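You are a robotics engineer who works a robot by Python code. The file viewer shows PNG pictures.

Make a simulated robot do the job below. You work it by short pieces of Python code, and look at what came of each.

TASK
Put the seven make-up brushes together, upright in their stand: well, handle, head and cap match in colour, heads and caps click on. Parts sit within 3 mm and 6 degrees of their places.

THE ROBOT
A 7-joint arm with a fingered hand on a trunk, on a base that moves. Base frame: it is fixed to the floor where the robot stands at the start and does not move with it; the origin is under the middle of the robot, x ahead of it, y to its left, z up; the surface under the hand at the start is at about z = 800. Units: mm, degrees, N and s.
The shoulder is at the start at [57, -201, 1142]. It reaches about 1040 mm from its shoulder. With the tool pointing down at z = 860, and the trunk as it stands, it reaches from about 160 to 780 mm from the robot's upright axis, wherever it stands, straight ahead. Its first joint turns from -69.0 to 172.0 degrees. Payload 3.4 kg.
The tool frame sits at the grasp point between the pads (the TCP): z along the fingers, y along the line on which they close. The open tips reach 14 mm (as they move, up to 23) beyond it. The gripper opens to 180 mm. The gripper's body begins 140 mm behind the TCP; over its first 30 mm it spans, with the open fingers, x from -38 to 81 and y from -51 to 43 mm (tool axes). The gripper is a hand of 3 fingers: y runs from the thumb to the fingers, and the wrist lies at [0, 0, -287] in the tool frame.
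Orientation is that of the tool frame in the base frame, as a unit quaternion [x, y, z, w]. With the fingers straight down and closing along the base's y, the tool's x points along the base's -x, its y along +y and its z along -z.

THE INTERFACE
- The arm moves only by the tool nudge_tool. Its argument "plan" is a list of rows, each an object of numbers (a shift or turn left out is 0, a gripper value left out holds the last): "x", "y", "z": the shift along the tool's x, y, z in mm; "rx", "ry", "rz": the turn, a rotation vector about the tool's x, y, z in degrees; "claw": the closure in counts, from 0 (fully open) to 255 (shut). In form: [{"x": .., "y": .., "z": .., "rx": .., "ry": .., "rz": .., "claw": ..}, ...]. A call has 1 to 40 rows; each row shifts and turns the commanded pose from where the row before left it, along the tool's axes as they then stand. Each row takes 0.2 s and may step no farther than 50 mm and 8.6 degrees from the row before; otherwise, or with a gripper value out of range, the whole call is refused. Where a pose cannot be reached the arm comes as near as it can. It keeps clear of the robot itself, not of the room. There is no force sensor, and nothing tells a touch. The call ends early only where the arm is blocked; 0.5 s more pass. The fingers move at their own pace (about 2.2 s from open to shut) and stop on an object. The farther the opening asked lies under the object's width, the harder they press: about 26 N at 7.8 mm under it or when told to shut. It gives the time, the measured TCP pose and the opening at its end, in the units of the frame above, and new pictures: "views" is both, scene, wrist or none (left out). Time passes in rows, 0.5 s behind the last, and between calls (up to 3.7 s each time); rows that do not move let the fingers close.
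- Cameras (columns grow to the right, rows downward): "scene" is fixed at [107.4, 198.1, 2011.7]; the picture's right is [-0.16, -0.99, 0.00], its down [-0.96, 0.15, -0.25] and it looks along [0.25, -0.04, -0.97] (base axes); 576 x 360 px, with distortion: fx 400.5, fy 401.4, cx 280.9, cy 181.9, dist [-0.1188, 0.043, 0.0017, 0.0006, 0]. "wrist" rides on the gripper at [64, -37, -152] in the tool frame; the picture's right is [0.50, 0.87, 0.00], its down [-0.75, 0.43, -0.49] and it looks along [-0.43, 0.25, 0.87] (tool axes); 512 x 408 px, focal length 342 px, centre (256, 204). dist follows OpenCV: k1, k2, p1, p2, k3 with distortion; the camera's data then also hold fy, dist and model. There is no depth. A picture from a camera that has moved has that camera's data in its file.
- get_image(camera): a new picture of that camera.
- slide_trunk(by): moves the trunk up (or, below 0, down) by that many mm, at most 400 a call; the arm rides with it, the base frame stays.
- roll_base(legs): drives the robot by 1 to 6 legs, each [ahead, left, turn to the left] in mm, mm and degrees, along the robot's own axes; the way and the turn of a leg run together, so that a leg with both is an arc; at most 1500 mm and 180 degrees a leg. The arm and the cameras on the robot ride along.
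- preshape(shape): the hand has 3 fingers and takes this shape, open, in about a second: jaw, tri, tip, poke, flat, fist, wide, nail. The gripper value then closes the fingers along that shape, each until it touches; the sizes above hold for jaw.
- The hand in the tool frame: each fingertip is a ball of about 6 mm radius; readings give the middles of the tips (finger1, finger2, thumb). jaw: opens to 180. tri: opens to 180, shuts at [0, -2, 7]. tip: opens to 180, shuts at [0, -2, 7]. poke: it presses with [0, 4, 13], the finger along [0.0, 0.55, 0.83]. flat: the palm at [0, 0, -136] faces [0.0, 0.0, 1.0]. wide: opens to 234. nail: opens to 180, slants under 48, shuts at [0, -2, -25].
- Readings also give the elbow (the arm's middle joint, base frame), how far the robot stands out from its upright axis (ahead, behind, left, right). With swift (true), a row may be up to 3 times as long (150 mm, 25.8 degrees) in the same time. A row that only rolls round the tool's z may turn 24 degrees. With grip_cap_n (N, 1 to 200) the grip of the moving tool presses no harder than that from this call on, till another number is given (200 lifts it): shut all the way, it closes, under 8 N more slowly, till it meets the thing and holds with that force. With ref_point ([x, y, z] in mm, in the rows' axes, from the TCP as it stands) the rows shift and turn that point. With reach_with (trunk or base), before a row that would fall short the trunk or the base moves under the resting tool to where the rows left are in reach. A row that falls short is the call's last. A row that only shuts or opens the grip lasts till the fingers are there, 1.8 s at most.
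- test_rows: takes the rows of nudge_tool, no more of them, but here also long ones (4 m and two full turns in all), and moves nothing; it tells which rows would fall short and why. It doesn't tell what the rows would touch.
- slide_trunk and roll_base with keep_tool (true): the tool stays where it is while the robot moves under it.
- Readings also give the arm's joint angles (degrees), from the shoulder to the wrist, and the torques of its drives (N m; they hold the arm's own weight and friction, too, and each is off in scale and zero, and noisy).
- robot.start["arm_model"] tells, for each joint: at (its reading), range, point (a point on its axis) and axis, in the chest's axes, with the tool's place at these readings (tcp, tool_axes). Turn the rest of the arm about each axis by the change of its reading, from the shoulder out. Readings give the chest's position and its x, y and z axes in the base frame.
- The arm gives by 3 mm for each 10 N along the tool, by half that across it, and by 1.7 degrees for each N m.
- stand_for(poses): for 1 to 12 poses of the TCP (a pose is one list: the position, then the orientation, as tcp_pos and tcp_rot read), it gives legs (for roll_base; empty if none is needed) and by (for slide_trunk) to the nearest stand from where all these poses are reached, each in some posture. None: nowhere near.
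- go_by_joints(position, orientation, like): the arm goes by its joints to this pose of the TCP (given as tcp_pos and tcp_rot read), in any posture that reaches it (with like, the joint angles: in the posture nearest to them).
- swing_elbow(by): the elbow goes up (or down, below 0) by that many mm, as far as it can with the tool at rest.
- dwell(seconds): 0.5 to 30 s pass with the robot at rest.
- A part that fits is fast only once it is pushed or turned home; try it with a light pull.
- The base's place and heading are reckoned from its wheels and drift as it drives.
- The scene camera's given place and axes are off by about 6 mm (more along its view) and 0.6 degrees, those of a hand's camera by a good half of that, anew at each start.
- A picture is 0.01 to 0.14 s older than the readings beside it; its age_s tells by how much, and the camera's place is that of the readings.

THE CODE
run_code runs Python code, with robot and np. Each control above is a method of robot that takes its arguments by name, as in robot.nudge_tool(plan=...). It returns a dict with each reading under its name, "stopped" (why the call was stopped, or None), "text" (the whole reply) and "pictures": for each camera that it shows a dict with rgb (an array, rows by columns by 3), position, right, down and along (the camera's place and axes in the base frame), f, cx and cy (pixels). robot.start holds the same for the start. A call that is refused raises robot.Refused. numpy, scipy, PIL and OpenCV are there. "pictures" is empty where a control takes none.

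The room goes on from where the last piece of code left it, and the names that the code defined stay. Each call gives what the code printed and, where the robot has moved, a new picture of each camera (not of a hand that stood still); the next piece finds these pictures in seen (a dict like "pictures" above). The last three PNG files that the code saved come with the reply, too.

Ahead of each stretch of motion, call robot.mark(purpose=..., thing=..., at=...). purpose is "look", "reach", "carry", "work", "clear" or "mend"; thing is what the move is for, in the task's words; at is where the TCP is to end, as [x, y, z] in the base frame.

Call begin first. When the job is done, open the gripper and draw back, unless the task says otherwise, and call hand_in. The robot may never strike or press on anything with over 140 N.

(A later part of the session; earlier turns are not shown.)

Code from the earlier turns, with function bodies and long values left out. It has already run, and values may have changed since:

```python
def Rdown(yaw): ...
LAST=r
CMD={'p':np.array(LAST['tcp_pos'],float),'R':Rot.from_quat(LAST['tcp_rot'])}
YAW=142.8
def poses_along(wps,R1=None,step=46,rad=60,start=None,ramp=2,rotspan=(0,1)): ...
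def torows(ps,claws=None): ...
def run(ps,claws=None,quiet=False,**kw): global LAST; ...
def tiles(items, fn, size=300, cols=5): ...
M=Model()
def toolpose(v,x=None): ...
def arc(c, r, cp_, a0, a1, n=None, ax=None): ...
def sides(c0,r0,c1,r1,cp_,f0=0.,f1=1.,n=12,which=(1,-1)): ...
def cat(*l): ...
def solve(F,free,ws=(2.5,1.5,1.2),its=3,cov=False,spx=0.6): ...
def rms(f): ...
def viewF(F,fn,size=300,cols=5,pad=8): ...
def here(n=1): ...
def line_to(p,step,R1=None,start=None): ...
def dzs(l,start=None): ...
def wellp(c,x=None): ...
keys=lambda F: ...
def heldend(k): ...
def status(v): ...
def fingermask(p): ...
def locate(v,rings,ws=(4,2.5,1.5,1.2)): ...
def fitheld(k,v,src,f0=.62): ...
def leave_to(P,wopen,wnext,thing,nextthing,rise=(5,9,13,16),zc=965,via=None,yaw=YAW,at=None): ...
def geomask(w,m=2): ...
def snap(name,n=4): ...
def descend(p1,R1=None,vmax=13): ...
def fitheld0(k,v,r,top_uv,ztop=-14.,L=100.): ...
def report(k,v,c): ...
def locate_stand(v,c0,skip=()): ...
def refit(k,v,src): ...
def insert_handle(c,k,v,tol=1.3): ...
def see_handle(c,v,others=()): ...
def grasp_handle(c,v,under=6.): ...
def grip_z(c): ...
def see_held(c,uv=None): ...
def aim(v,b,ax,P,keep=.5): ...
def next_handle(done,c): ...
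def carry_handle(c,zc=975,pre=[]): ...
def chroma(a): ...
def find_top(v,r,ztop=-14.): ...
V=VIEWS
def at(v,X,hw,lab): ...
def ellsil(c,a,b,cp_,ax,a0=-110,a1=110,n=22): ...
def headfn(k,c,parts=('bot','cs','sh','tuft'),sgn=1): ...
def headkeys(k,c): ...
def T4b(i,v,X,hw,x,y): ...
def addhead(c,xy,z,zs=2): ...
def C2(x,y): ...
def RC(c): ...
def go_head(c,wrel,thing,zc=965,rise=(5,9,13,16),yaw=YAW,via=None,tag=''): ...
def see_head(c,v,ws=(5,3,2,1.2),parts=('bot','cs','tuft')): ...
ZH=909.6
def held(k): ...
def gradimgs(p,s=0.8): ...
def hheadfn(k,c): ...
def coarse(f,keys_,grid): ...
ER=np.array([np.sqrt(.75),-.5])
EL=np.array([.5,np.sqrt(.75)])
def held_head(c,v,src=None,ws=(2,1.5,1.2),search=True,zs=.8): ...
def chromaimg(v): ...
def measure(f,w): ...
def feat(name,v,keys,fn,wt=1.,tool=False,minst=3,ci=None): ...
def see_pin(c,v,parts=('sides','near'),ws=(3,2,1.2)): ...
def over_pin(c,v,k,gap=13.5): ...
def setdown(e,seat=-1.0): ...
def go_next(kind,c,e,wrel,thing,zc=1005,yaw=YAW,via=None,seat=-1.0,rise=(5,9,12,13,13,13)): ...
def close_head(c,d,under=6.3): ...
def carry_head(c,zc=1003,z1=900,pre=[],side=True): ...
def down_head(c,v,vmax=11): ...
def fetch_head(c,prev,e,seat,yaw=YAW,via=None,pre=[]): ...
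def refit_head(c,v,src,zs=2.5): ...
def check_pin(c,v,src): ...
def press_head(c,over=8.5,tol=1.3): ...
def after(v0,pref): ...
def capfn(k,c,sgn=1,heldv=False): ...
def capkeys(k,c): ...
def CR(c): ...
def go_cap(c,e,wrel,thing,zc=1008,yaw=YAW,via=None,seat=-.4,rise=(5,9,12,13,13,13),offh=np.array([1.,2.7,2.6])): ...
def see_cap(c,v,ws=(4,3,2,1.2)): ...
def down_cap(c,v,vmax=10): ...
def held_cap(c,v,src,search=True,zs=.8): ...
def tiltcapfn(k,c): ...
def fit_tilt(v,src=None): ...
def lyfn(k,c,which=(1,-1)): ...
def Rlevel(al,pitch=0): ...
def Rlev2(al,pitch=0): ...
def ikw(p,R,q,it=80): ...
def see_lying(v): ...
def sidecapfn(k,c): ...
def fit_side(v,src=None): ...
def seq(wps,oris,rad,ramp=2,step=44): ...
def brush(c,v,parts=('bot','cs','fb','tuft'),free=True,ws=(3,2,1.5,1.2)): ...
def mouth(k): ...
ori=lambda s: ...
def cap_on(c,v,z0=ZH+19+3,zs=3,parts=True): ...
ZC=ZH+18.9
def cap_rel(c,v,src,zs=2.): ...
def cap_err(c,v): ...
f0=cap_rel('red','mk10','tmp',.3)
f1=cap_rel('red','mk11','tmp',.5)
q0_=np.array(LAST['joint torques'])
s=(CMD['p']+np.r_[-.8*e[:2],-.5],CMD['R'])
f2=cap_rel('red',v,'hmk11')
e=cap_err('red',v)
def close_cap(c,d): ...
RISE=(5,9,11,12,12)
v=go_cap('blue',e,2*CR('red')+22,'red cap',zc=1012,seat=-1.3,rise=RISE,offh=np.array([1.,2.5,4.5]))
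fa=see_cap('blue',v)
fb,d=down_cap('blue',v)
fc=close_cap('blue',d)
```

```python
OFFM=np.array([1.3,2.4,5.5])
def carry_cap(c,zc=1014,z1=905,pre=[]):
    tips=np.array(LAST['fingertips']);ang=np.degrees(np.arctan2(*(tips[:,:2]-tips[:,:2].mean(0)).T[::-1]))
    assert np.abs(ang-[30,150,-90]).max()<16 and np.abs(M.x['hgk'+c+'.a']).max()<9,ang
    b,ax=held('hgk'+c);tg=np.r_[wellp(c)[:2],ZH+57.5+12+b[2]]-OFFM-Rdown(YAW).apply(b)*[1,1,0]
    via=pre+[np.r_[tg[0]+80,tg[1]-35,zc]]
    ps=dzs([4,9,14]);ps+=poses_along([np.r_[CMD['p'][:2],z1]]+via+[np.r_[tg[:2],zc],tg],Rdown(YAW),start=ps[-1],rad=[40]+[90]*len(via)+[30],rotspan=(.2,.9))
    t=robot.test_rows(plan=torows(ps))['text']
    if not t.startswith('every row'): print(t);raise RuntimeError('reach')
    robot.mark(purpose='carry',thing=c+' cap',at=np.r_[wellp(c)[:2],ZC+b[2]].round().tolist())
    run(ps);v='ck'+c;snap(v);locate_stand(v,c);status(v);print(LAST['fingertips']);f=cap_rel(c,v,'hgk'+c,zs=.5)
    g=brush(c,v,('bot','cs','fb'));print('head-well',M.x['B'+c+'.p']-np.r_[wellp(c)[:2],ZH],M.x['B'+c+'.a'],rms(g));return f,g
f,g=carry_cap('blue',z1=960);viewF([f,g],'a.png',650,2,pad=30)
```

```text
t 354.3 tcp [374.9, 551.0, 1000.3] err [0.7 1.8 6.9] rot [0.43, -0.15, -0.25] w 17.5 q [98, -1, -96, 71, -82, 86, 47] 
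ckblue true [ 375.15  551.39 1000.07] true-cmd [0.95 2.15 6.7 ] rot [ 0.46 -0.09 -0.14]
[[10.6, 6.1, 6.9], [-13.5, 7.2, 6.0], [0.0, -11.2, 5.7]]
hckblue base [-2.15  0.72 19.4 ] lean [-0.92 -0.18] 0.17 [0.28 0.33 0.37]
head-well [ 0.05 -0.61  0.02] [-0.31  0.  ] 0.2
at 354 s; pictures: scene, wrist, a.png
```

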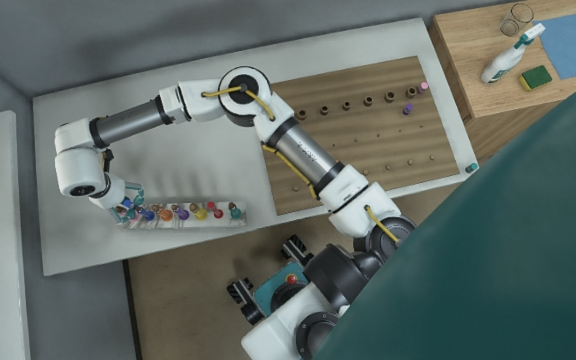

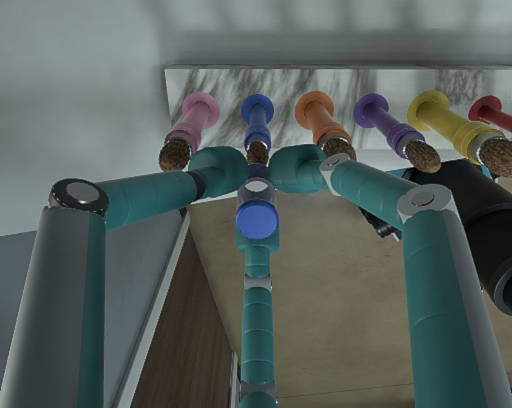

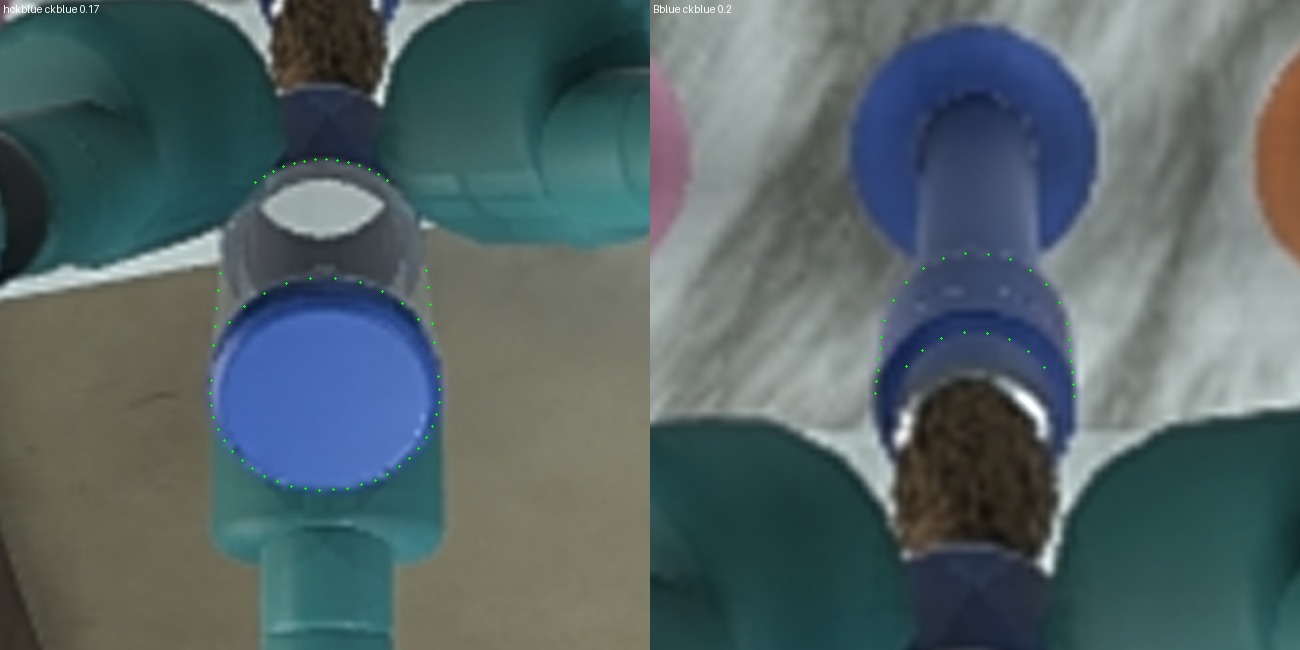

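```python
def check_cap(c,v,src,zs):
    snap(v);locate_stand(v,c);f=cap_rel(c,v,src,zs);return cap_err(c,v),f
def press_cap(c,over=8.):
    v='ck'+c;b,ax=held('h'+v);k='B'+c;P=M.x[k+'.p']+np.r_[M.x[k+'.a']/100,1]*31.5
    p1,R1=aim(v,b,ax,P,keep=.8);run(descend(p1,R1,8.5))
    v='ik'+c;e,f1=check_cap(c,v,'hck'+c,.6);d=e[:2]-(P-wellp(c))[:2];assert np.hypot(*d)<3.5 and e[2]<16
    q0_=np.array(LAST['joint torques']);off0=toolpose(v)[0][2]-CMD['p'][2]
    robot.mark(purpose='work',thing=c+' cap',at=(toolpose(v)[0]-[0,0,e[2]]).round().tolist())
    s=(CMD['p']+np.r_[-.85*d,-1],CMD['R']);D=e[2]+.8+over-1;w=np.array([1.5,2,2.5,3,3,3,3,2.5,1.5,0])
    run([s]+dzs(-w/w.sum()*D,s),{0:255},grip_cap_n=10);v='pk'+c;e,f2=check_cap(c,v,'hik'+c,2.)
    defl=toolpose(v)[0][2]-CMD['p'][2]-off0;print('deflection',round(defl,1),'torques',np.array(LAST['joint torques'])-q0_,LAST['fingertips'])
    if e[2]>.8: viewF([f1,f2],'a.png',600,2,pad=35);raise RuntimeError('not seated')
    run(line_to(CMD['p']+np.r_[-.6*e[:2],defl+10.5],5.5));v='uk'+c;e2,f3=check_cap(c,v,'hpk'+c,1.5)
    tiles([(V[a+c],(258,175),48,[],a+c) for a in('ik','pk','uk')],'a.png',540,3);return e2,e[2]
e,seat=press_cap('blue')
```

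```text
t 356.0 tcp [376.4, 551.3, 960.5] err [1.6 2.3 6.4] rot [0.5, -0.09, -0.14] w 17.1 q [95, -2, -98, 70, -84, 84, 47] 
hikblue base [-1.98  0.88 19.14] lean [-0.65 -0.54] 0.15 [0.29 0.33 0.39]
ikblue base-seat [-0.09 -0.97 12.81] tilt% [0.32 0.05] true-cmd [0.97 2.08 6.38]
t 358.4 tcp [375.3, 551.9, 946.7] err [ 0.4  2.6 14.2] rot [0.64, -0.02, -0.14] w 16.6 q [94, -2, -100, 69, -85, 82, 47] 
hpkblue base [-1.94  0.65 17.03] lean [-0.71  0.8 ] 0.17 [0.31 0.33 0.51]
pkblue base-seat [0.13 1.08 0.47] tilt% [-0.7 -0.6] true-cmd [ 1.02  3.57 13.54]
deflection 7.2 torques [-6.05 -1.58 -5.1   0.6  -0.87  0.01  0.02] [[9.5, 5.9, 6.2], [-13.0, 7.1, 6.1], [0.0, -11.2, 5.7]]
t 359.7 tcp [376.3, 551.0, 957.1] err [1.5 2.4 7. ] rot [0.32, 0.09, -0.25] w 16.4 q [94, -2, -99, 70, -84, 83, 47] 
hukblue base [-1.88  0.62 18.56] lean [-1.86  0.04] 0.15 [0.32 0.34 0.49]
ukblue base-seat [ 0.43 -0.71  9.15] tilt% [-1.22  0.19] true-cmd [1.34 2.54 6.1 ]
at 360 s; pictures: scene, wrist, a.png
```

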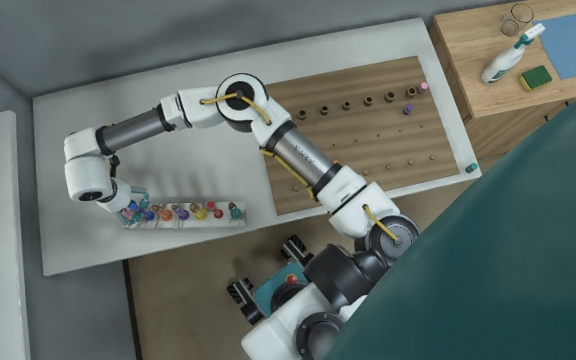

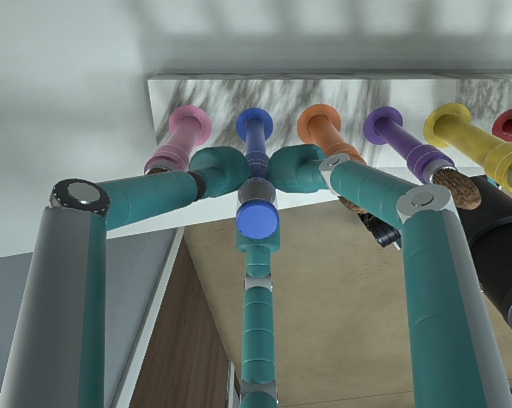

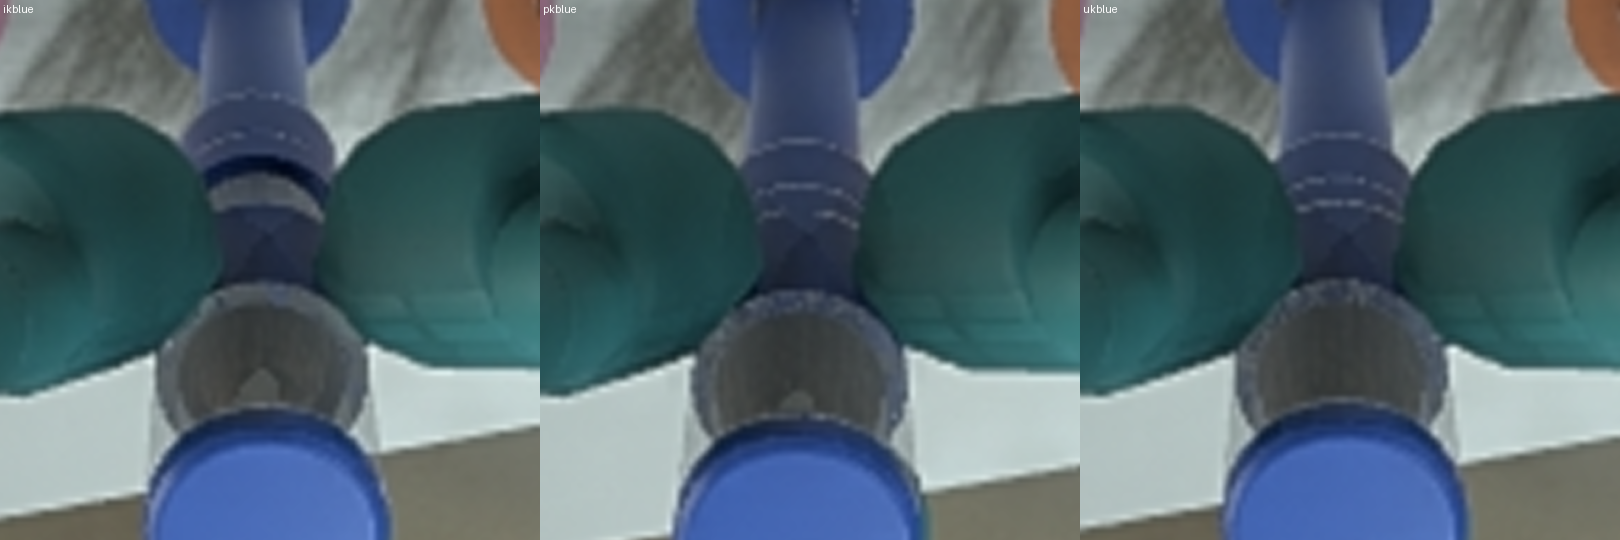

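```python
def fetch_cap(c,prev,e,seat,yaw=YAW,via=None,pre=[]):
    v=go_cap(c,e,2*CR(prev)+19,prev+' cap',zc=1014,seat=min(seat,0)-.3,rise=RISE,yaw=yaw,via=via,offh=np.array([1.3,2.6,3.5]));fa=see_cap(c,v)
    fb,d=down_cap(c,v);fc=close_cap(c,d);viewF([fa,fb,fc],'b.png',400,3,pad=18)
    f,g=carry_cap(c,pre=pre);viewF([fb,fc,f,g],'a.png',400,4,pad=18)
    import os;os.remove('b.png')
fetch_cap('purple','blue',e,seat,via=[(490,400,1010)])
```

```text
t 363.3 tcp [375.6, 551.2, 995.5] err [1.2 2.  5.8] rot [0.43, 0.05, -0.25] w 38.7 q [97, -1, -97, 70, -82, 86, 47] 
t 368.9 tcp [593.6, -302.5, 876.0] err [1.9 0.4 1.3] rot [0.22, -0.07, -0.25] w 43.1 q [88, 108, -103, 88, -89, 74, -44] 
akpurple true [ 593.81 -301.97  875.88] true-cmd [2.15 0.9  1.16] rot [ 0.23 -0.07 -0.24]
Kpurple [ 593.22 -300.62  806.38] in tool [-1.19 -0.44 69.51] 0.16 0.91
t 370.7 tcp [593.2, -299.5, 827.2] err [1.8 2.  2.1] rot [0.44, -0.14, -0.25] w 43.1 q [86, 105, -109, 86, -87, 65, -44] 
bkpurple true [ 593.86 -299.39  826.45] true-cmd [2.48 2.12 1.38] rot [ 0.48 -0.08 -0.21]
Kpurple [ 594.15 -300.47  806.48] in tool [ 0.94  0.75 19.97] 0.21 0.68
ref [ 0.9   0.77 20.04] [10.25 10.24] 0.15
t 372.3 tcp [593.4, -299.3, 827.0] err [2.  2.2 1.9] rot [0.37, 0.0, -0.25] w 16.4 q [86, 105, -109, 86, -87, 65, -44] 
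[[12.5, 7.2, 7.4], [-13.9, 7.8, 7.3], [0.1, -11.5, 6.5]]
hgkpurple base [-1.73  2.18 19.29] lean [ 0.07 -3.29] 0.09 [0.6  0.58 0.37]
t 377.6 tcp [363.4, 448.8, 1001.3] err [1.1 1.3 8.4] rot [0.29, 0.14, 0.0] w 16.2 q [94, 13, -91, 94, -87, 89, 57] 
ckpurple true [ 363.69  449.55 1000.6 ] true-cmd [1.44 2.   7.71] rot [ 0.33  0.09 -0.12]
[[11.4, 7.1, 6.8], [-13.7, 8.0, 5.8], [-0.1, -11.5, 7.1]]
hckpurple base [-1.88  2.68 19.06] lean [-0.53 -0.23] 0.12 [0.32 0.31 0.34]
head-well [ 0.37 -0.16 -0.03] [-0.09 -0.08] 0.1
at 378 s; pictures: scene, wrist, a.png
```

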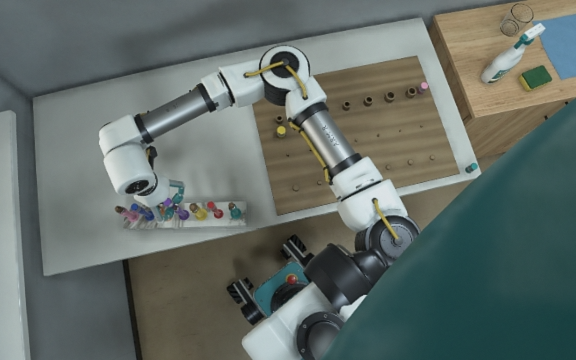

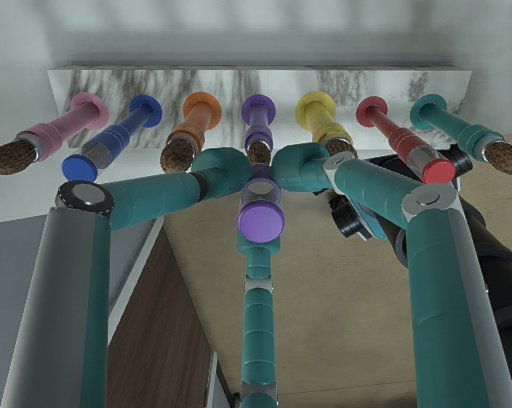

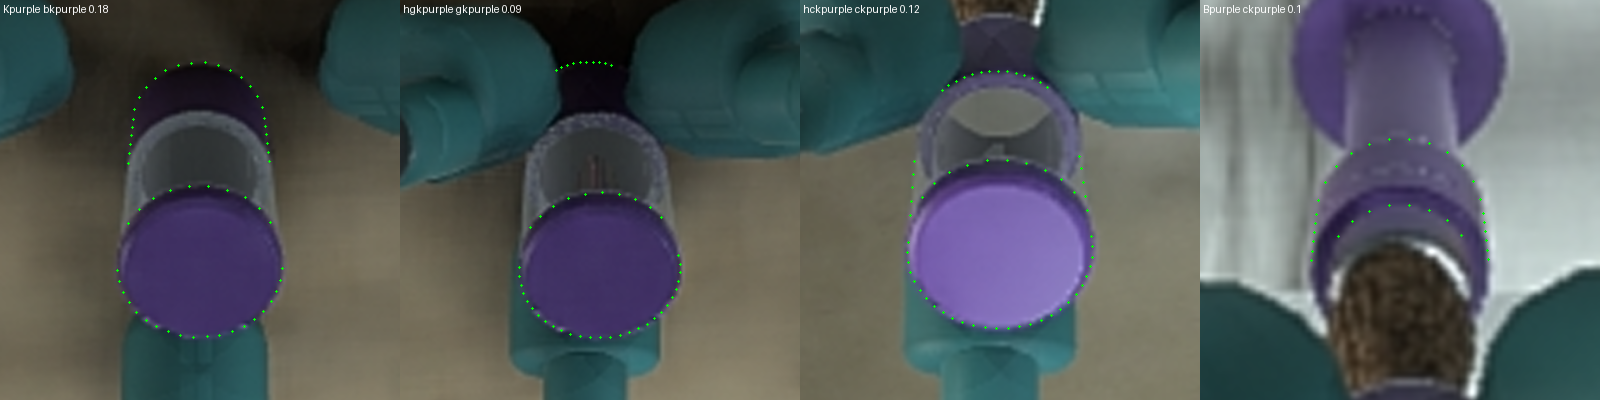

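```python
e,seat=press_cap('purple')
p=M.x['Kteal.p']
for yw in(YAW,124):
    ps=[(CMD['p']+[0,0,60],CMD['R'])]+[(np.array(a,float),Rdown(yw)) for a in[(520,150,1005),(520,-220,975)]]+[(np.r_[p[:2],930],Rdown(yw)),(p+[0,0,68],Rdown(yw)),(p+[0,0,16],Rdown(yw))]
    print(yw,robot.test_rows(plan=torows(ps))['text'])
```

```text
t 379.1 tcp [364.0, 449.6, 959.2] err [1.1 1.5 6.3] rot [0.29, 0.0, -0.1] w 16.9 q [91, 12, -93, 93, -90, 87, 57] 
hikpurple base [-1.7   2.9  18.87] lean [ 0.89 -0.65] 0.11 [0.3  0.31 0.37]
ikpurple base-seat [ 0.13 -0.57 11.85] tilt% [ 1.52 -0.34] true-cmd [1.16 1.95 6.36]
t 381.4 tcp [364.9, 451.3, 945.8] err [ 1.9  2.9 13.6] rot [0.66, 0.0, -0.14] w 16.9 q [90, 12, -94, 92, -92, 86, 57] 
hpkpurple base [-1.72  2.84 17.32] lean [-0.06  0.88] 0.11 [0.33 0.32 0.45]
pkpurple base-seat [ 0.46  0.91 -0.69] tilt% [-0.21 -0.49] true-cmd [ 1.3   2.95 12.93]
deflection 6.6 torques [-5.03  0.68 -4.    0.3  -0.83 -0.05 -0.07] [[10.5, 7.8, 6.0], [-13.7, 8.0, 5.8], [-0.3, -10.8, 6.2]]
t 382.9 tcp [364.4, 449.4, 957.9] err [1.6 1.5 8.6] rot [0.51, -0.07, -0.14] w 16.5 q [91, 12, -93, 93, -91, 87, 57] 
hukpurple base [-1.33  2.83 18.24] lean [-1.38  0.18] 0.12 [0.33 0.31 0.46]
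ukpurple base-seat [ 0.68 -0.66  9.78] tilt% [-0.8  0.6] true-cmd [1.47 2.21 7.25]
142.8 every row is in reach
fingertips at the last pose, as now bent (base frame): [[373.0, -470.0, 810.0], [354.0, -456.0, 811.0], [376.0, -449.0, 811.0]]
124 every row is in reach
fingertips at the last pose, as now bent (base frame): [[369.0, -470.0, 810.0], [355.0, -451.0, 811.0], [378.0, -451.0, 811.0]]
at 383 s; pictures: scene, wrist, a.png
```

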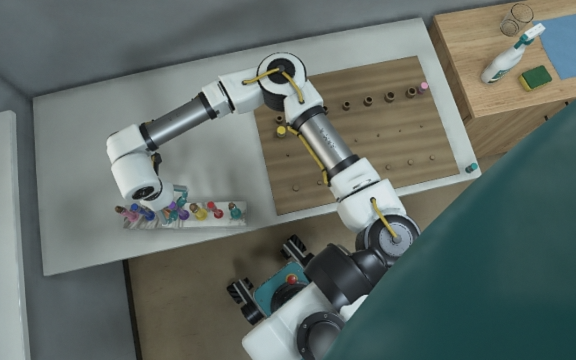

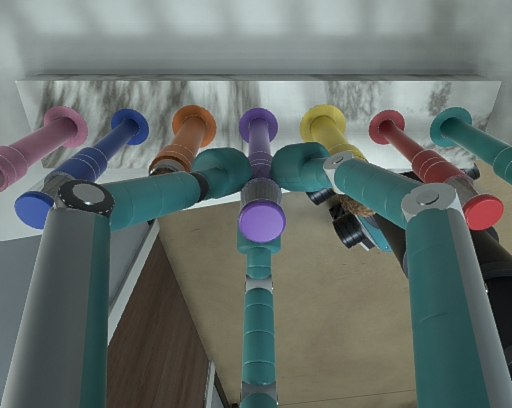

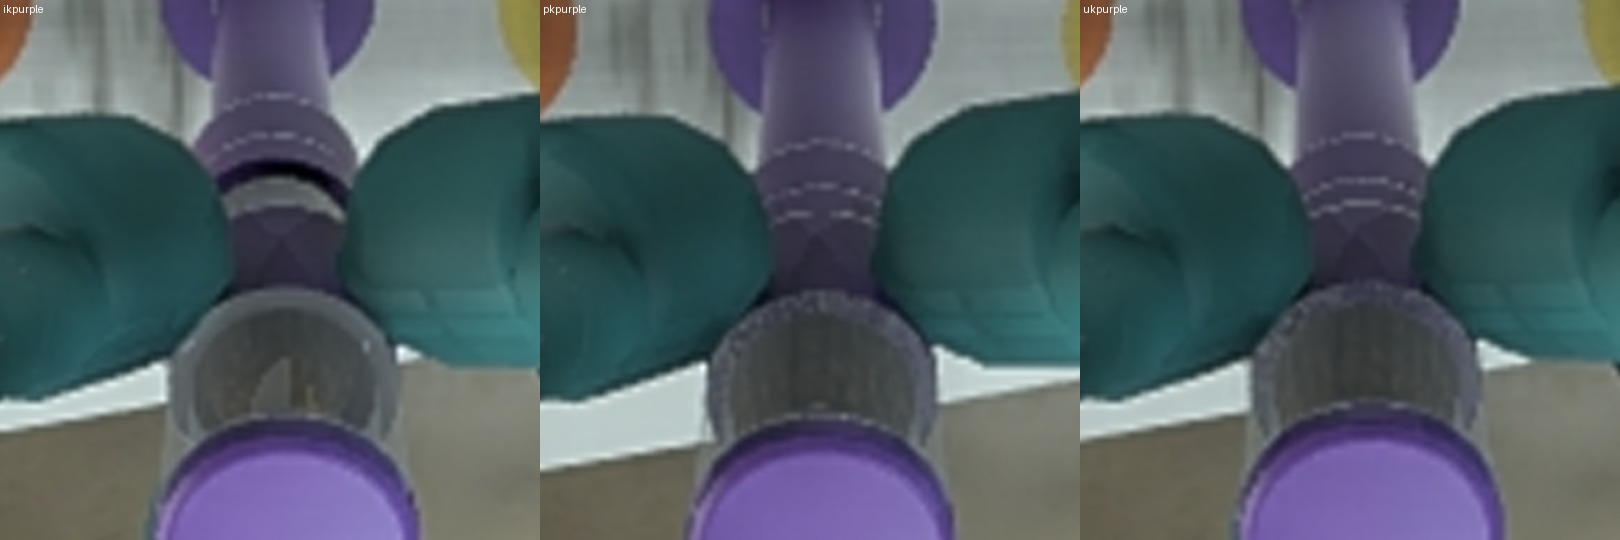

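```python
c='teal'
v=go_cap(c,e,2*CR('purple')+19,'purple cap',zc=1014,seat=-.8,rise=RISE,yaw=133,via=[(520,170,1005),(520,-220,975)],offh=np.array([2,2.6,1.5]));fa=see_cap(c,v)
fb,d=down_cap(c,v,7);fc=close_cap(c,d);viewF([fa,fb,fc],'a.png',520,3,pad=18)
```

```text
t 386.7 tcp [361.7, 449.1, 995.1] err [-0.5  0.7  7.4] rot [0.62, -0.11, -0.25] w 41.1 q [94, 12, -91, 93, -88, 90, 57] 
t 392.8 tcp [367.2, -461.1, 872.7] err [-0.1  1.2  2.6] rot [0.51, 0.03, -0.03] w 46.1 q [100, 144, -104, 94, -98, 82, -62] 
akteal true [ 367.05 -460.44  872.7 ] true-cmd [-0.24  1.9   2.57] rot [ 0.54  0.08 -0.02]
Kteal [ 369.08 -460.25  799.1 ] in tool [ 1.83 -1.22 73.59] 0.18 0.91
t 395.4 tcp [369.3, -459.0, 818.1] err [-0.   3.   1.5] rot [0.65, 0.04, -0.03] w 46.1 q [94, 139, -114, 91, -93, 68, -61] 
bkteal true [ 370.39 -459.45  817.5 ] true-cmd [1.08 2.56 0.91] rot [0.67 0.07 0.  ]
Kteal [ 369.94 -460.01  798.91] in tool [ 0.14  0.74 18.59] 0.15 0.71
ref [ 0.13  0.75 18.73] [10.87 10.84] 0.12
t 397.2 tcp [369.1, -459.1, 818.1] err [-0.2  2.9  1.5] rot [0.65, 0.04, -0.03] w 21.6 q [94, 139, -114, 91, -93, 68, -61] 
[[9.8, 6.5, 6.7], [-12.0, 6.4, 7.7], [-0.5, -17.2, 5.7]]
hgkteal base [-1.27 -1.78 18.12] lean [-0.96  1.4 ] 0.13 [0.37 0.56 0.36]
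at 397 s; pictures: scene, wrist, a.png
```

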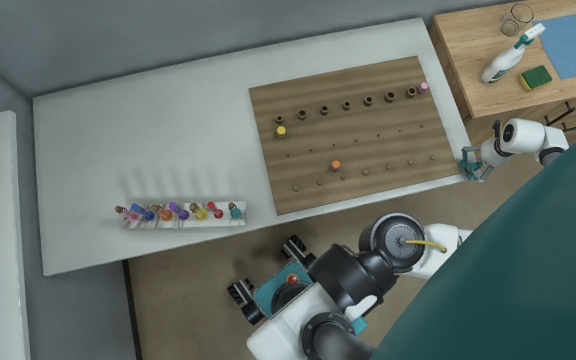

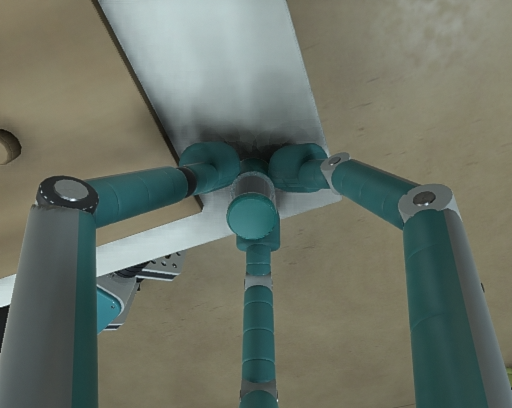

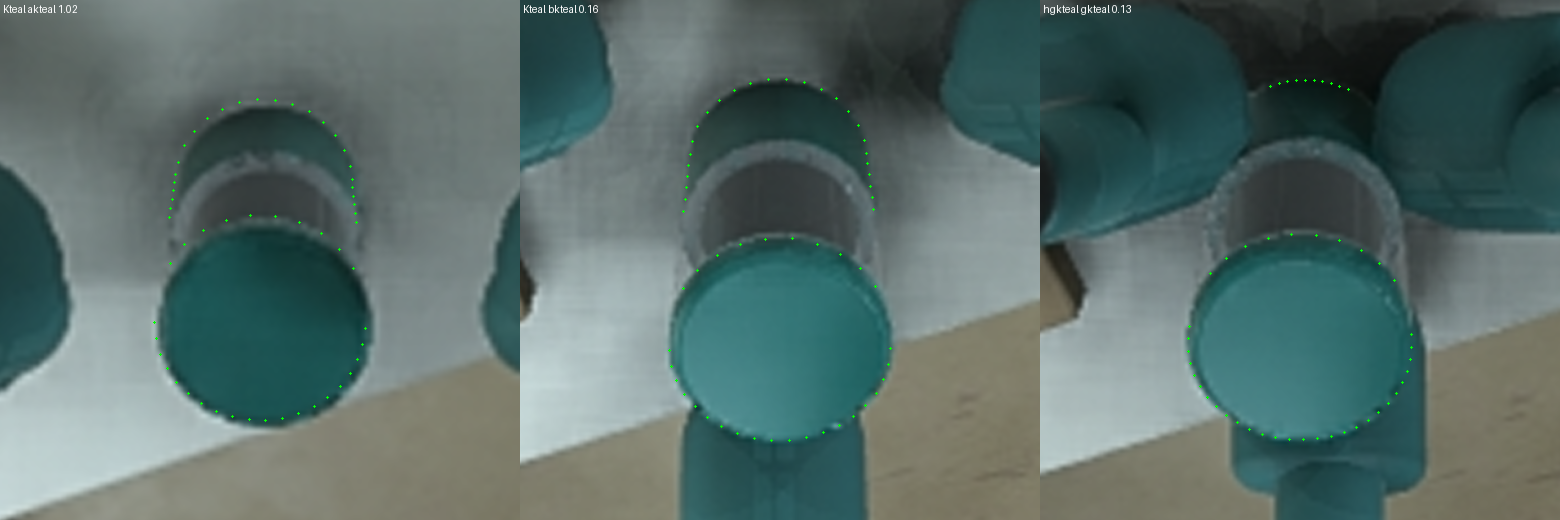

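```python
f,g=carry_cap('teal',pre=[np.array([520,-220,965.]),np.array([520,70,1010.])]);viewF([f,g],'a.png',520,2,pad=25)
```

```text
t 403.7 tcp [340.5, 287.8, 999.3] err [ 0.5 -2.2  7.6] rot [0.36, 0.36, -0.14] w 20.9 q [88, 33, -83, 122, -89, 95, 66] 
ckteal true [340.9  289.35 998.44] true-cmd [ 0.91 -0.65  6.72] rot [ 0.35  0.39 -0.09]
[[9.6, 5.2, 7.4], [-11.6, 5.8, 5.6], [-0.5, -17.2, 5.7]]
hckteal base [-1.61 -2.9  18.24] lean [-2.97  0.41] 0.13 [0.31 0.32 0.35]
head-well [-0.04 -0.73  0.01] [-0.17 -0.01] 0.17
at 404 s; pictures: scene, wrist, a.png
```

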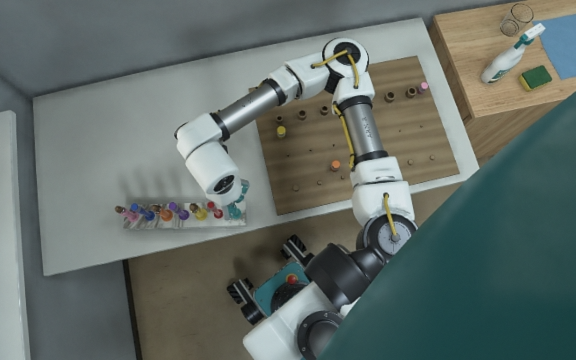

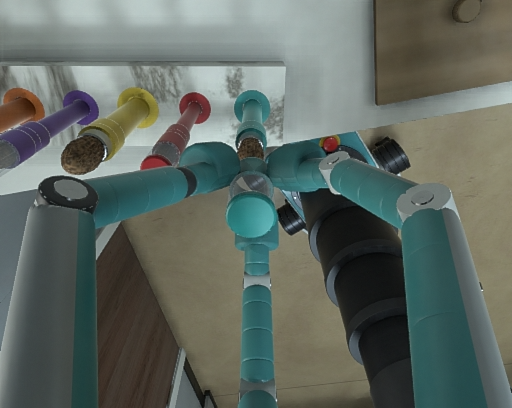

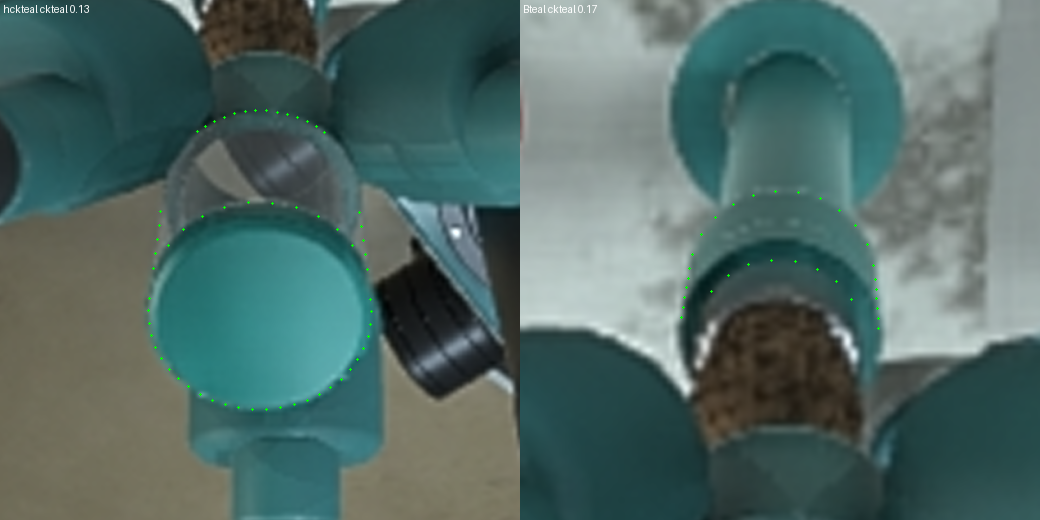

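```python
e,seat=press_cap('teal')
```

```text
t 405.2 tcp [337.8, 292.1, 959.5] err [-1.5  1.2  6.6] rot [0.5, 0.18, -0.13] w 20.7 q [86, 31, -87, 122, -95, 94, 68] 
hikteal base [-1.43 -3.06 18.39] lean [-1.03 -0.18] 0.19 [0.29 0.31 0.37]
ikteal base-seat [-0.77  0.23 11.9 ] tilt% [ 2.25 -0.45] true-cmd [0.01 0.87 5.9 ]
t 407.4 tcp [339.5, 291.5, 945.1] err [-0.4  1.4 12.9] rot [0.94, 0.03, -0.23] w 21.7 q [84, 31, -88, 122, -97, 94, 67] 
hpkteal base [-1.27 -3.46 16.11] lean [-3.15  2.03] 0.13 [0.26 0.3  0.44]
pkteal base-seat [ 0.03  0.82 -0.47] tilt% [-0.52 -0.28] true-cmd [-0.11  1.92 11.91]
deflection 6.0 torques [-5.1  -0.58 -4.4  -0.24 -0.86 -0.34 -0.16] [[10.1, 5.2, 6.2], [-12.8, 4.9, 5.5], [-0.1, -17.7, 6.0]]
t 408.6 tcp [340.1, 290.6, 954.7] err [0.2 1.  6. ] rot [0.61, 0.14, -0.13] w 21.5 q [85, 31, -87, 122, -96, 94, 67] 
hukteal base [-1.26 -3.41 17.46] lean [-3.86  0.84] 0.12 [0.27 0.3  0.43]
ukteal base-seat [ 0.37 -0.46  8.77] tilt% [-0.54  0.62] true-cmd [0.26 1.27 6.  ]
at 409 s; pictures: scene, wrist, a.png
```

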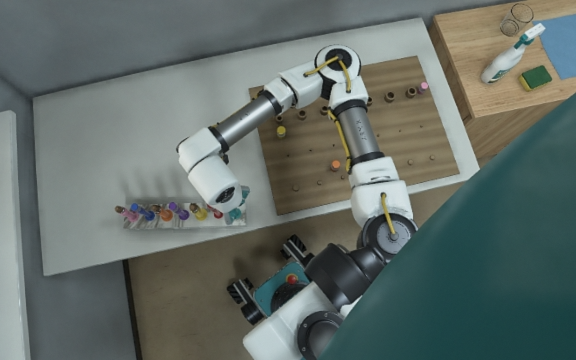

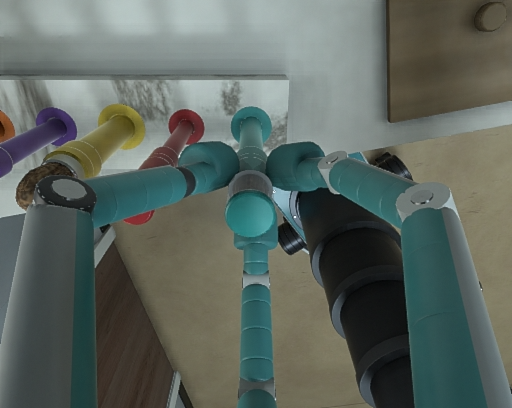

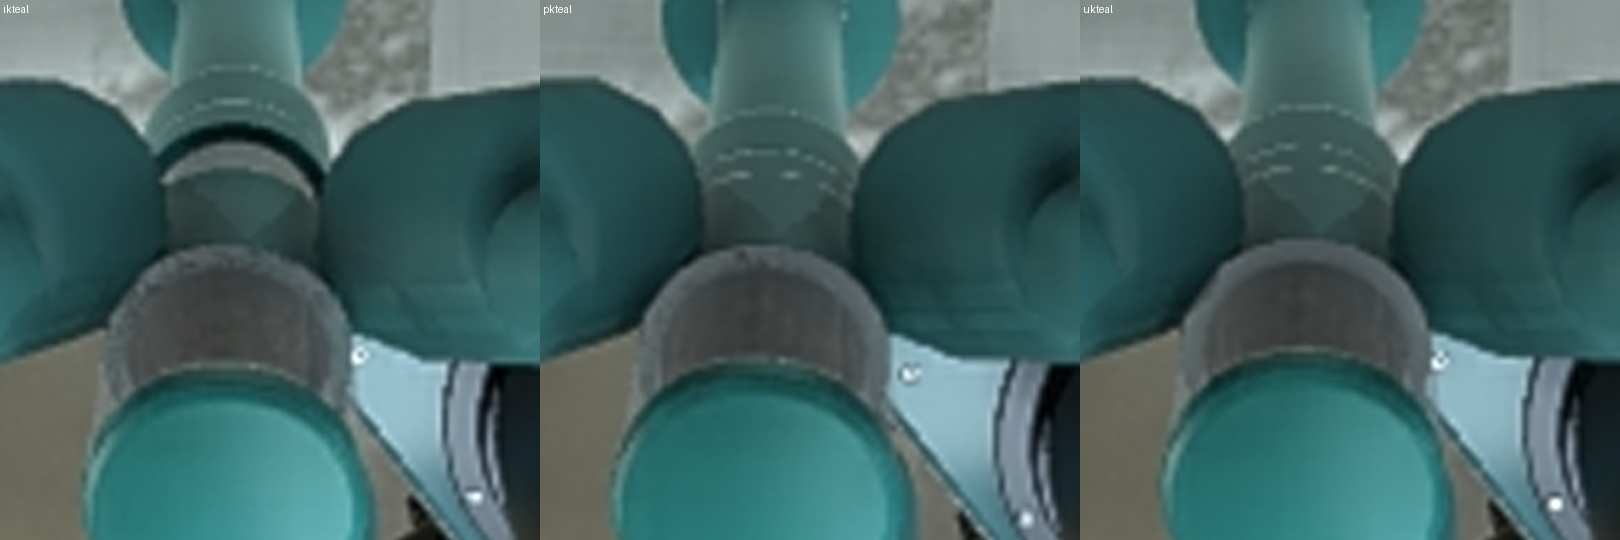

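```python
OFFM=np.array([1.,1.9,6.2])
fetch_cap('pink','teal',e,seat,yaw=127.5,via=[(500,130,1010)])
```

```text
t 412.3 tcp [338.1, 289.9, 994.8] err [-1.5 -0.   6.6] rot [0.61, 0.14, -0.13] w 39.7 q [88, 31, -84, 122, -91, 96, 68] 
t 417.8 tcp [658.9, -372.2, 876.4] err [-0.9  0.5  1.7] rot [0.15, 0.05, 0.04] w 44.1 q [77, 99, -96, 65, -79, 72, -44] 
akpink true [ 659.96 -371.79  875.51] true-cmd [0.13 0.91 0.78] rot [ 0.17  0.08 -0.04]
Kpink [ 661.09 -370.11  806.42] in tool [-0.43 -1.87 69.1 ] 0.2 0.93
t 419.4 tcp [659.1, -368.8, 827.5] err [-2.   2.2  2.2] rot [0.22, 0.18, 0.04] w 44.1 q [72, 95, -102, 62, -73, 64, -45] 
bkpink true [ 659.85 -367.82  826.77] true-cmd [-1.22  3.17  1.45] rot [ 0.35  0.21 -0.04]
Kpink [ 660.69 -369.43  806.29] in tool [ 1.88  0.31 20.47] 0.25 0.74
ref [ 1.81  0.36 20.52] [11.66 11.76] 0.15
t 421.4 tcp [659.2, -369.8, 826.6] err [-2.8  2.5  1.3] rot [0.32, 0.13, 0.04] w 18.7 q [72, 95, -102, 62, -73, 64, -46] 
[[14.5, 9.4, 6.9], [-13.1, 7.9, 7.4], [0.1, -13.3, 7.1]]
hgkpink base [ 0.76  2.34 19.94] lean [ 0.62 -1.99] 0.14 [0.38 0.49 0.35]
t 428.6 tcp [379.9, 605.3, 1000.1] err [-0.3  0.9  7.3] rot [0.4, 0.11, 0.11] w 17.5 q [90, -9, -85, 56, -94, 93, 41] 
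ckpink true [ 379.64  605.06 1000.08] true-cmd [-0.54  0.71  7.25] rot [0.42 0.17 0.12]
[[13.6, 8.3, 6.1], [-13.1, 7.9, 7.4], [0.1, -13.3, 7.1]]
hckpink base [ 0.26  2.68 20.06] lean [0.52 0.82] 0.14 [0.3  0.34 0.32]
head-well [-0.52  0.17  0.03] [-0.31 -0.08] 0.22
at 429 s; pictures: scene, wrist, a.png
```

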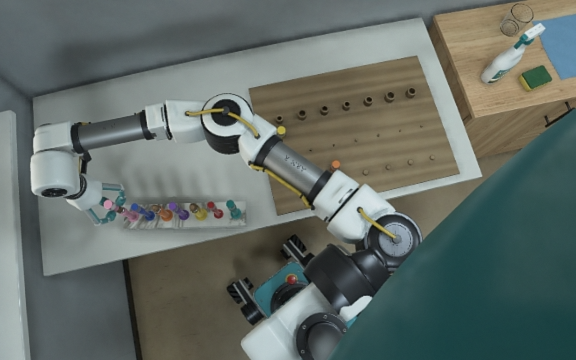

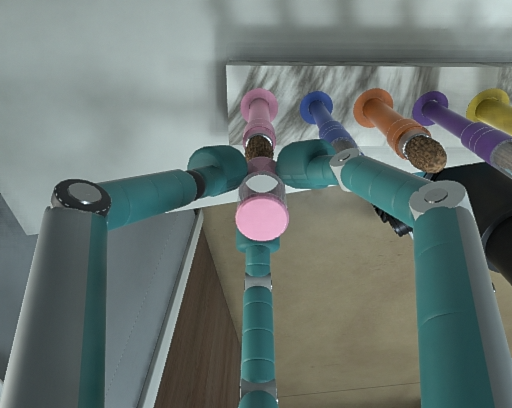

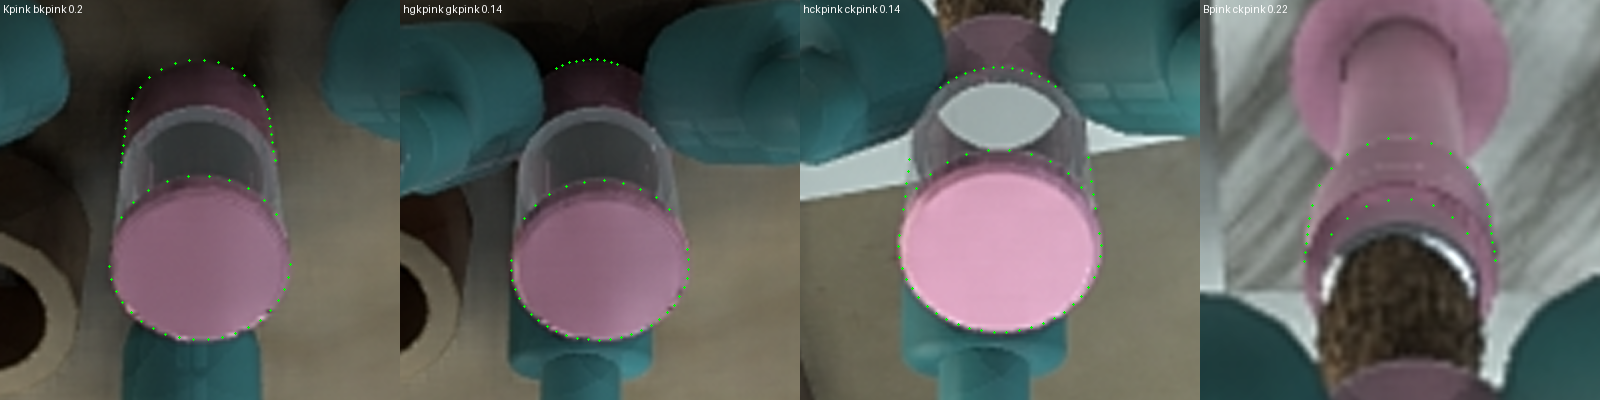

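```python
e,seat=press_cap('pink')
print(e,seat)
```

```text
t 430.3 tcp [379.8, 606.7, 962.9] err [-1.6  1.5  8.7] rot [0.27, 0.32, 0.11] w 17.0 q [87, -9, -87, 55, -95, 90, 40] 
hikpink base [ 0.18  2.36 20.48] lean [ 0.83 -0.61] 0.12 [0.35 0.33 0.35]
ikpink base-seat [-1.65  1.39 13.4 ] tilt% [0.76 0.7 ] true-cmd [-1.33  1.93  8.21]
t 432.5 tcp [380.7, 604.2, 946.3] err [-1.6  0.  14.3] rot [0.56, 0.47, 0.11] w 18.4 q [86, -9, -88, 55, -96, 89, 40] 
hpkpink base [ 0.01  2.36 20.58] lean [ 5.38 -3.45] 0.17 [0.32 0.34 0.42]
pkpink base-seat [-1.13 -0.17 -3.34] tilt% [5.93 0.71] true-cmd [-1.51  1.23 13.78]
deflection 5.6 torques [-6.52 -0.89 -4.97 -0.5  -0.91  0.28 -0.05] [[13.0, 8.5, 6.2], [-12.9, 6.7, 6.8], [-0.3, -12.2, 6.9]]
t 433.6 tcp [380.7, 606.3, 954.7] err [-2.2  2.   6.6] rot [0.41, 0.39, 0.01] w 17.7 q [87, -9, -88, 55, -95, 89, 40] 
hukpink base [ 0.34  2.72 22.33] lean [ 5.16 -2.86] 0.26 [0.34 0.35 0.44]
ukpink base-seat [ 0.05 -0.38  3.47] tilt% [5.47 0.01] true-cmd [-1.07  1.47  6.26]
[ 0.05 -0.38  3.47] -3.3363998778108908
at 434 s; pictures: scene, wrist, a.png
```

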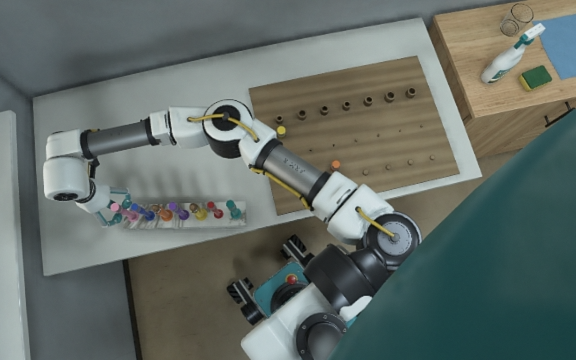

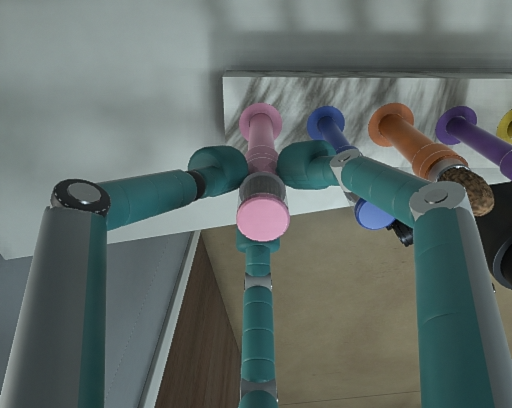

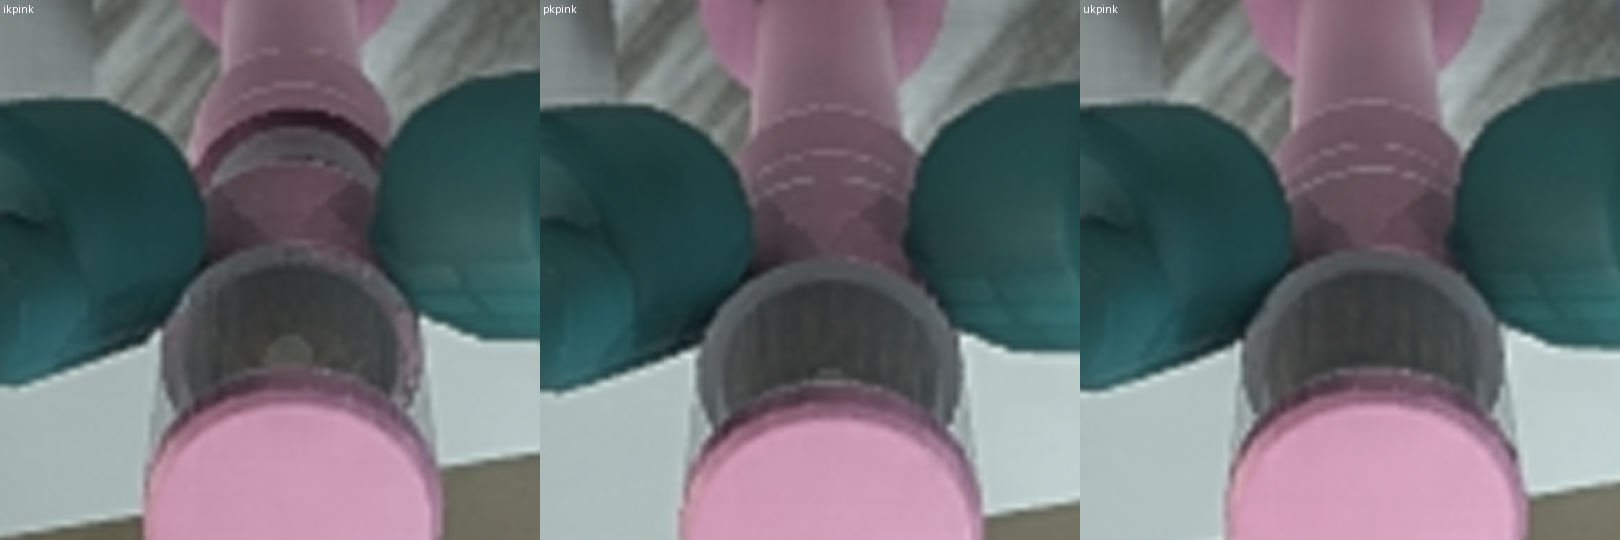

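```python
p=M.x['Korange.p'];tg=wellp('orange')
def tw(pts,yaws):
    ps=[(np.array(a,float),Rdown(y)) for a,y in zip(pts,yaws)]
    return robot.test_rows(plan=torows(ps))['text']
print(tw([[380,605,1014],[490,430,1010],[p[0],p[1],880],[p[0],p[1],825],[p[0],p[1],905],[tg[0]+80,tg[1]-35,1014],[tg[0],tg[1],1014]],[YAW,YAW,132,132,132,YAW,YAW]))
print(tw([[380,605,1014],[490,430,1010],[p[0],p[1],880],[p[0],p[1],825],[p[0],p[1],905],[510,120,1000],[tg[0]+80,tg[1]-35,1014],[tg[0],tg[1],1014]],[YAW,YAW,132,132,132,137,YAW,YAW]))
print(tg)
```

```text
every row is in reach
fingertips at the last pose, as now bent (base frame): [[372.0, 486.0, 1014.0], [352.0, 503.0, 1014.0], [375.0, 512.0, 1014.0]]
every row is in reach
fingertips at the last pose, as now bent (base frame): [[372.0, 486.0, 1014.0], [352.0, 503.0, 1014.0], [375.0, 512.0, 1014.0]]
[367.36 500.81 835.39]
at 434 s; pictures: scene, wrist
```

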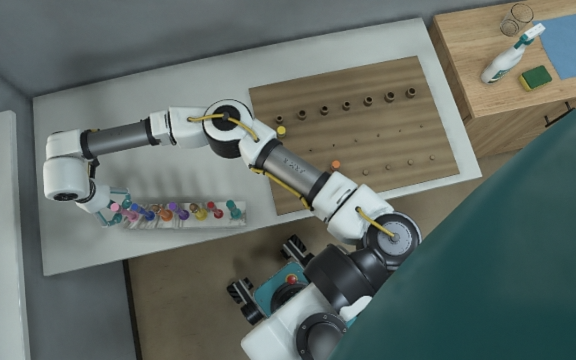

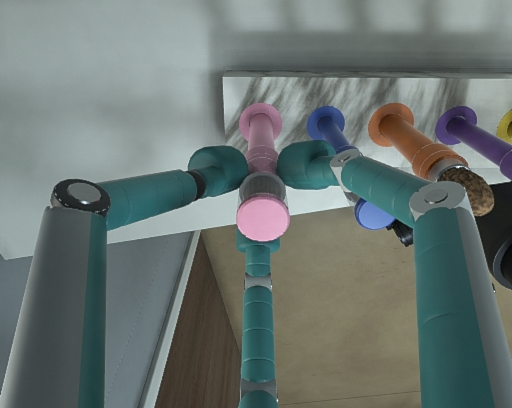

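```python
fetch_cap('orange','pink',e,seat,yaw=132,via=[(490,430,1010)])
```

```text
t 437.4 tcp [380.6, 603.5, 997.3] err [-2.3 -1.1  7.4] rot [0.41, 0.39, 0.01] w 41.1 q [90, -9, -86, 56, -93, 92, 40] 
t 442.6 tcp [437.3, -30.3, 880.4] err [-1.8  0.2  5.1] rot [0.3, 0.12, 0.1] w 45.1 q [70, 96, -89, 132, -102, 74, 25] 
akorange true [438.67 -29.89 879.87] true-cmd [-0.45  0.56  4.6 ] rot [0.37 0.08 0.05]
Korange [441.23 -28.19 806.82] in tool [ 0.87 -2.8  73.05] 0.18 0.97
t 444.5 tcp [439.9, -26.9, 829.2] err [-1.8  1.9  6.7] rot [0.36, 0.34, 0.1] w 45.1 q [66, 91, -92, 128, -108, 68, 27] 
bkorange true [440.72 -26.57 828.04] true-cmd [-0.97  2.18  5.55] rot [0.36 0.32 0.03]
Korange [440.59 -27.3  807.07] in tool [ 0.51  0.52 20.98] 0.25 0.77
ref [ 0.55  0.54 21.  ] [12.41 12.36] 0.15
t 445.9 tcp [439.5, -27.1, 829.1] err [-2.2  1.7  6.6] rot [0.36, 0.34, 0.1] w 20.2 q [66, 91, -92, 128, -108, 68, 27] 
[[14.2, 9.1, 7.4], [-12.6, 6.2, 6.9], [0.2, -16.2, 6.9]]
hgkorange base [ 1.02  0.4  20.41] lean [-0.95 -1.01] 0.09 [0.32 0.45 0.32]
t 450.4 tcp [366.6, 501.3, 1000.4] err [0.8 1.5 7.1] rot [0.44, 0.22, -0.25] w 20.9 q [87, 6, -81, 83, -96, 97, 53] 
ckorange true [365.61 502.04 999.85] true-cmd [-0.19  2.2   6.54] rot [ 0.44  0.25 -0.19]
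[[14.2, 9.1, 7.4], [-12.5, 8.0, 7.2], [-0.5, -14.6, 5.9]]
hckorange base [ 0.83  0.37 20.24] lean [-2.8  -2.86] 0.13 [0.36 0.35 0.31]
head-well [-0.55 -0.42 -0.  ] [-0.13  0.06] 0.13
at 450 s; pictures: scene, wrist, a.png
```

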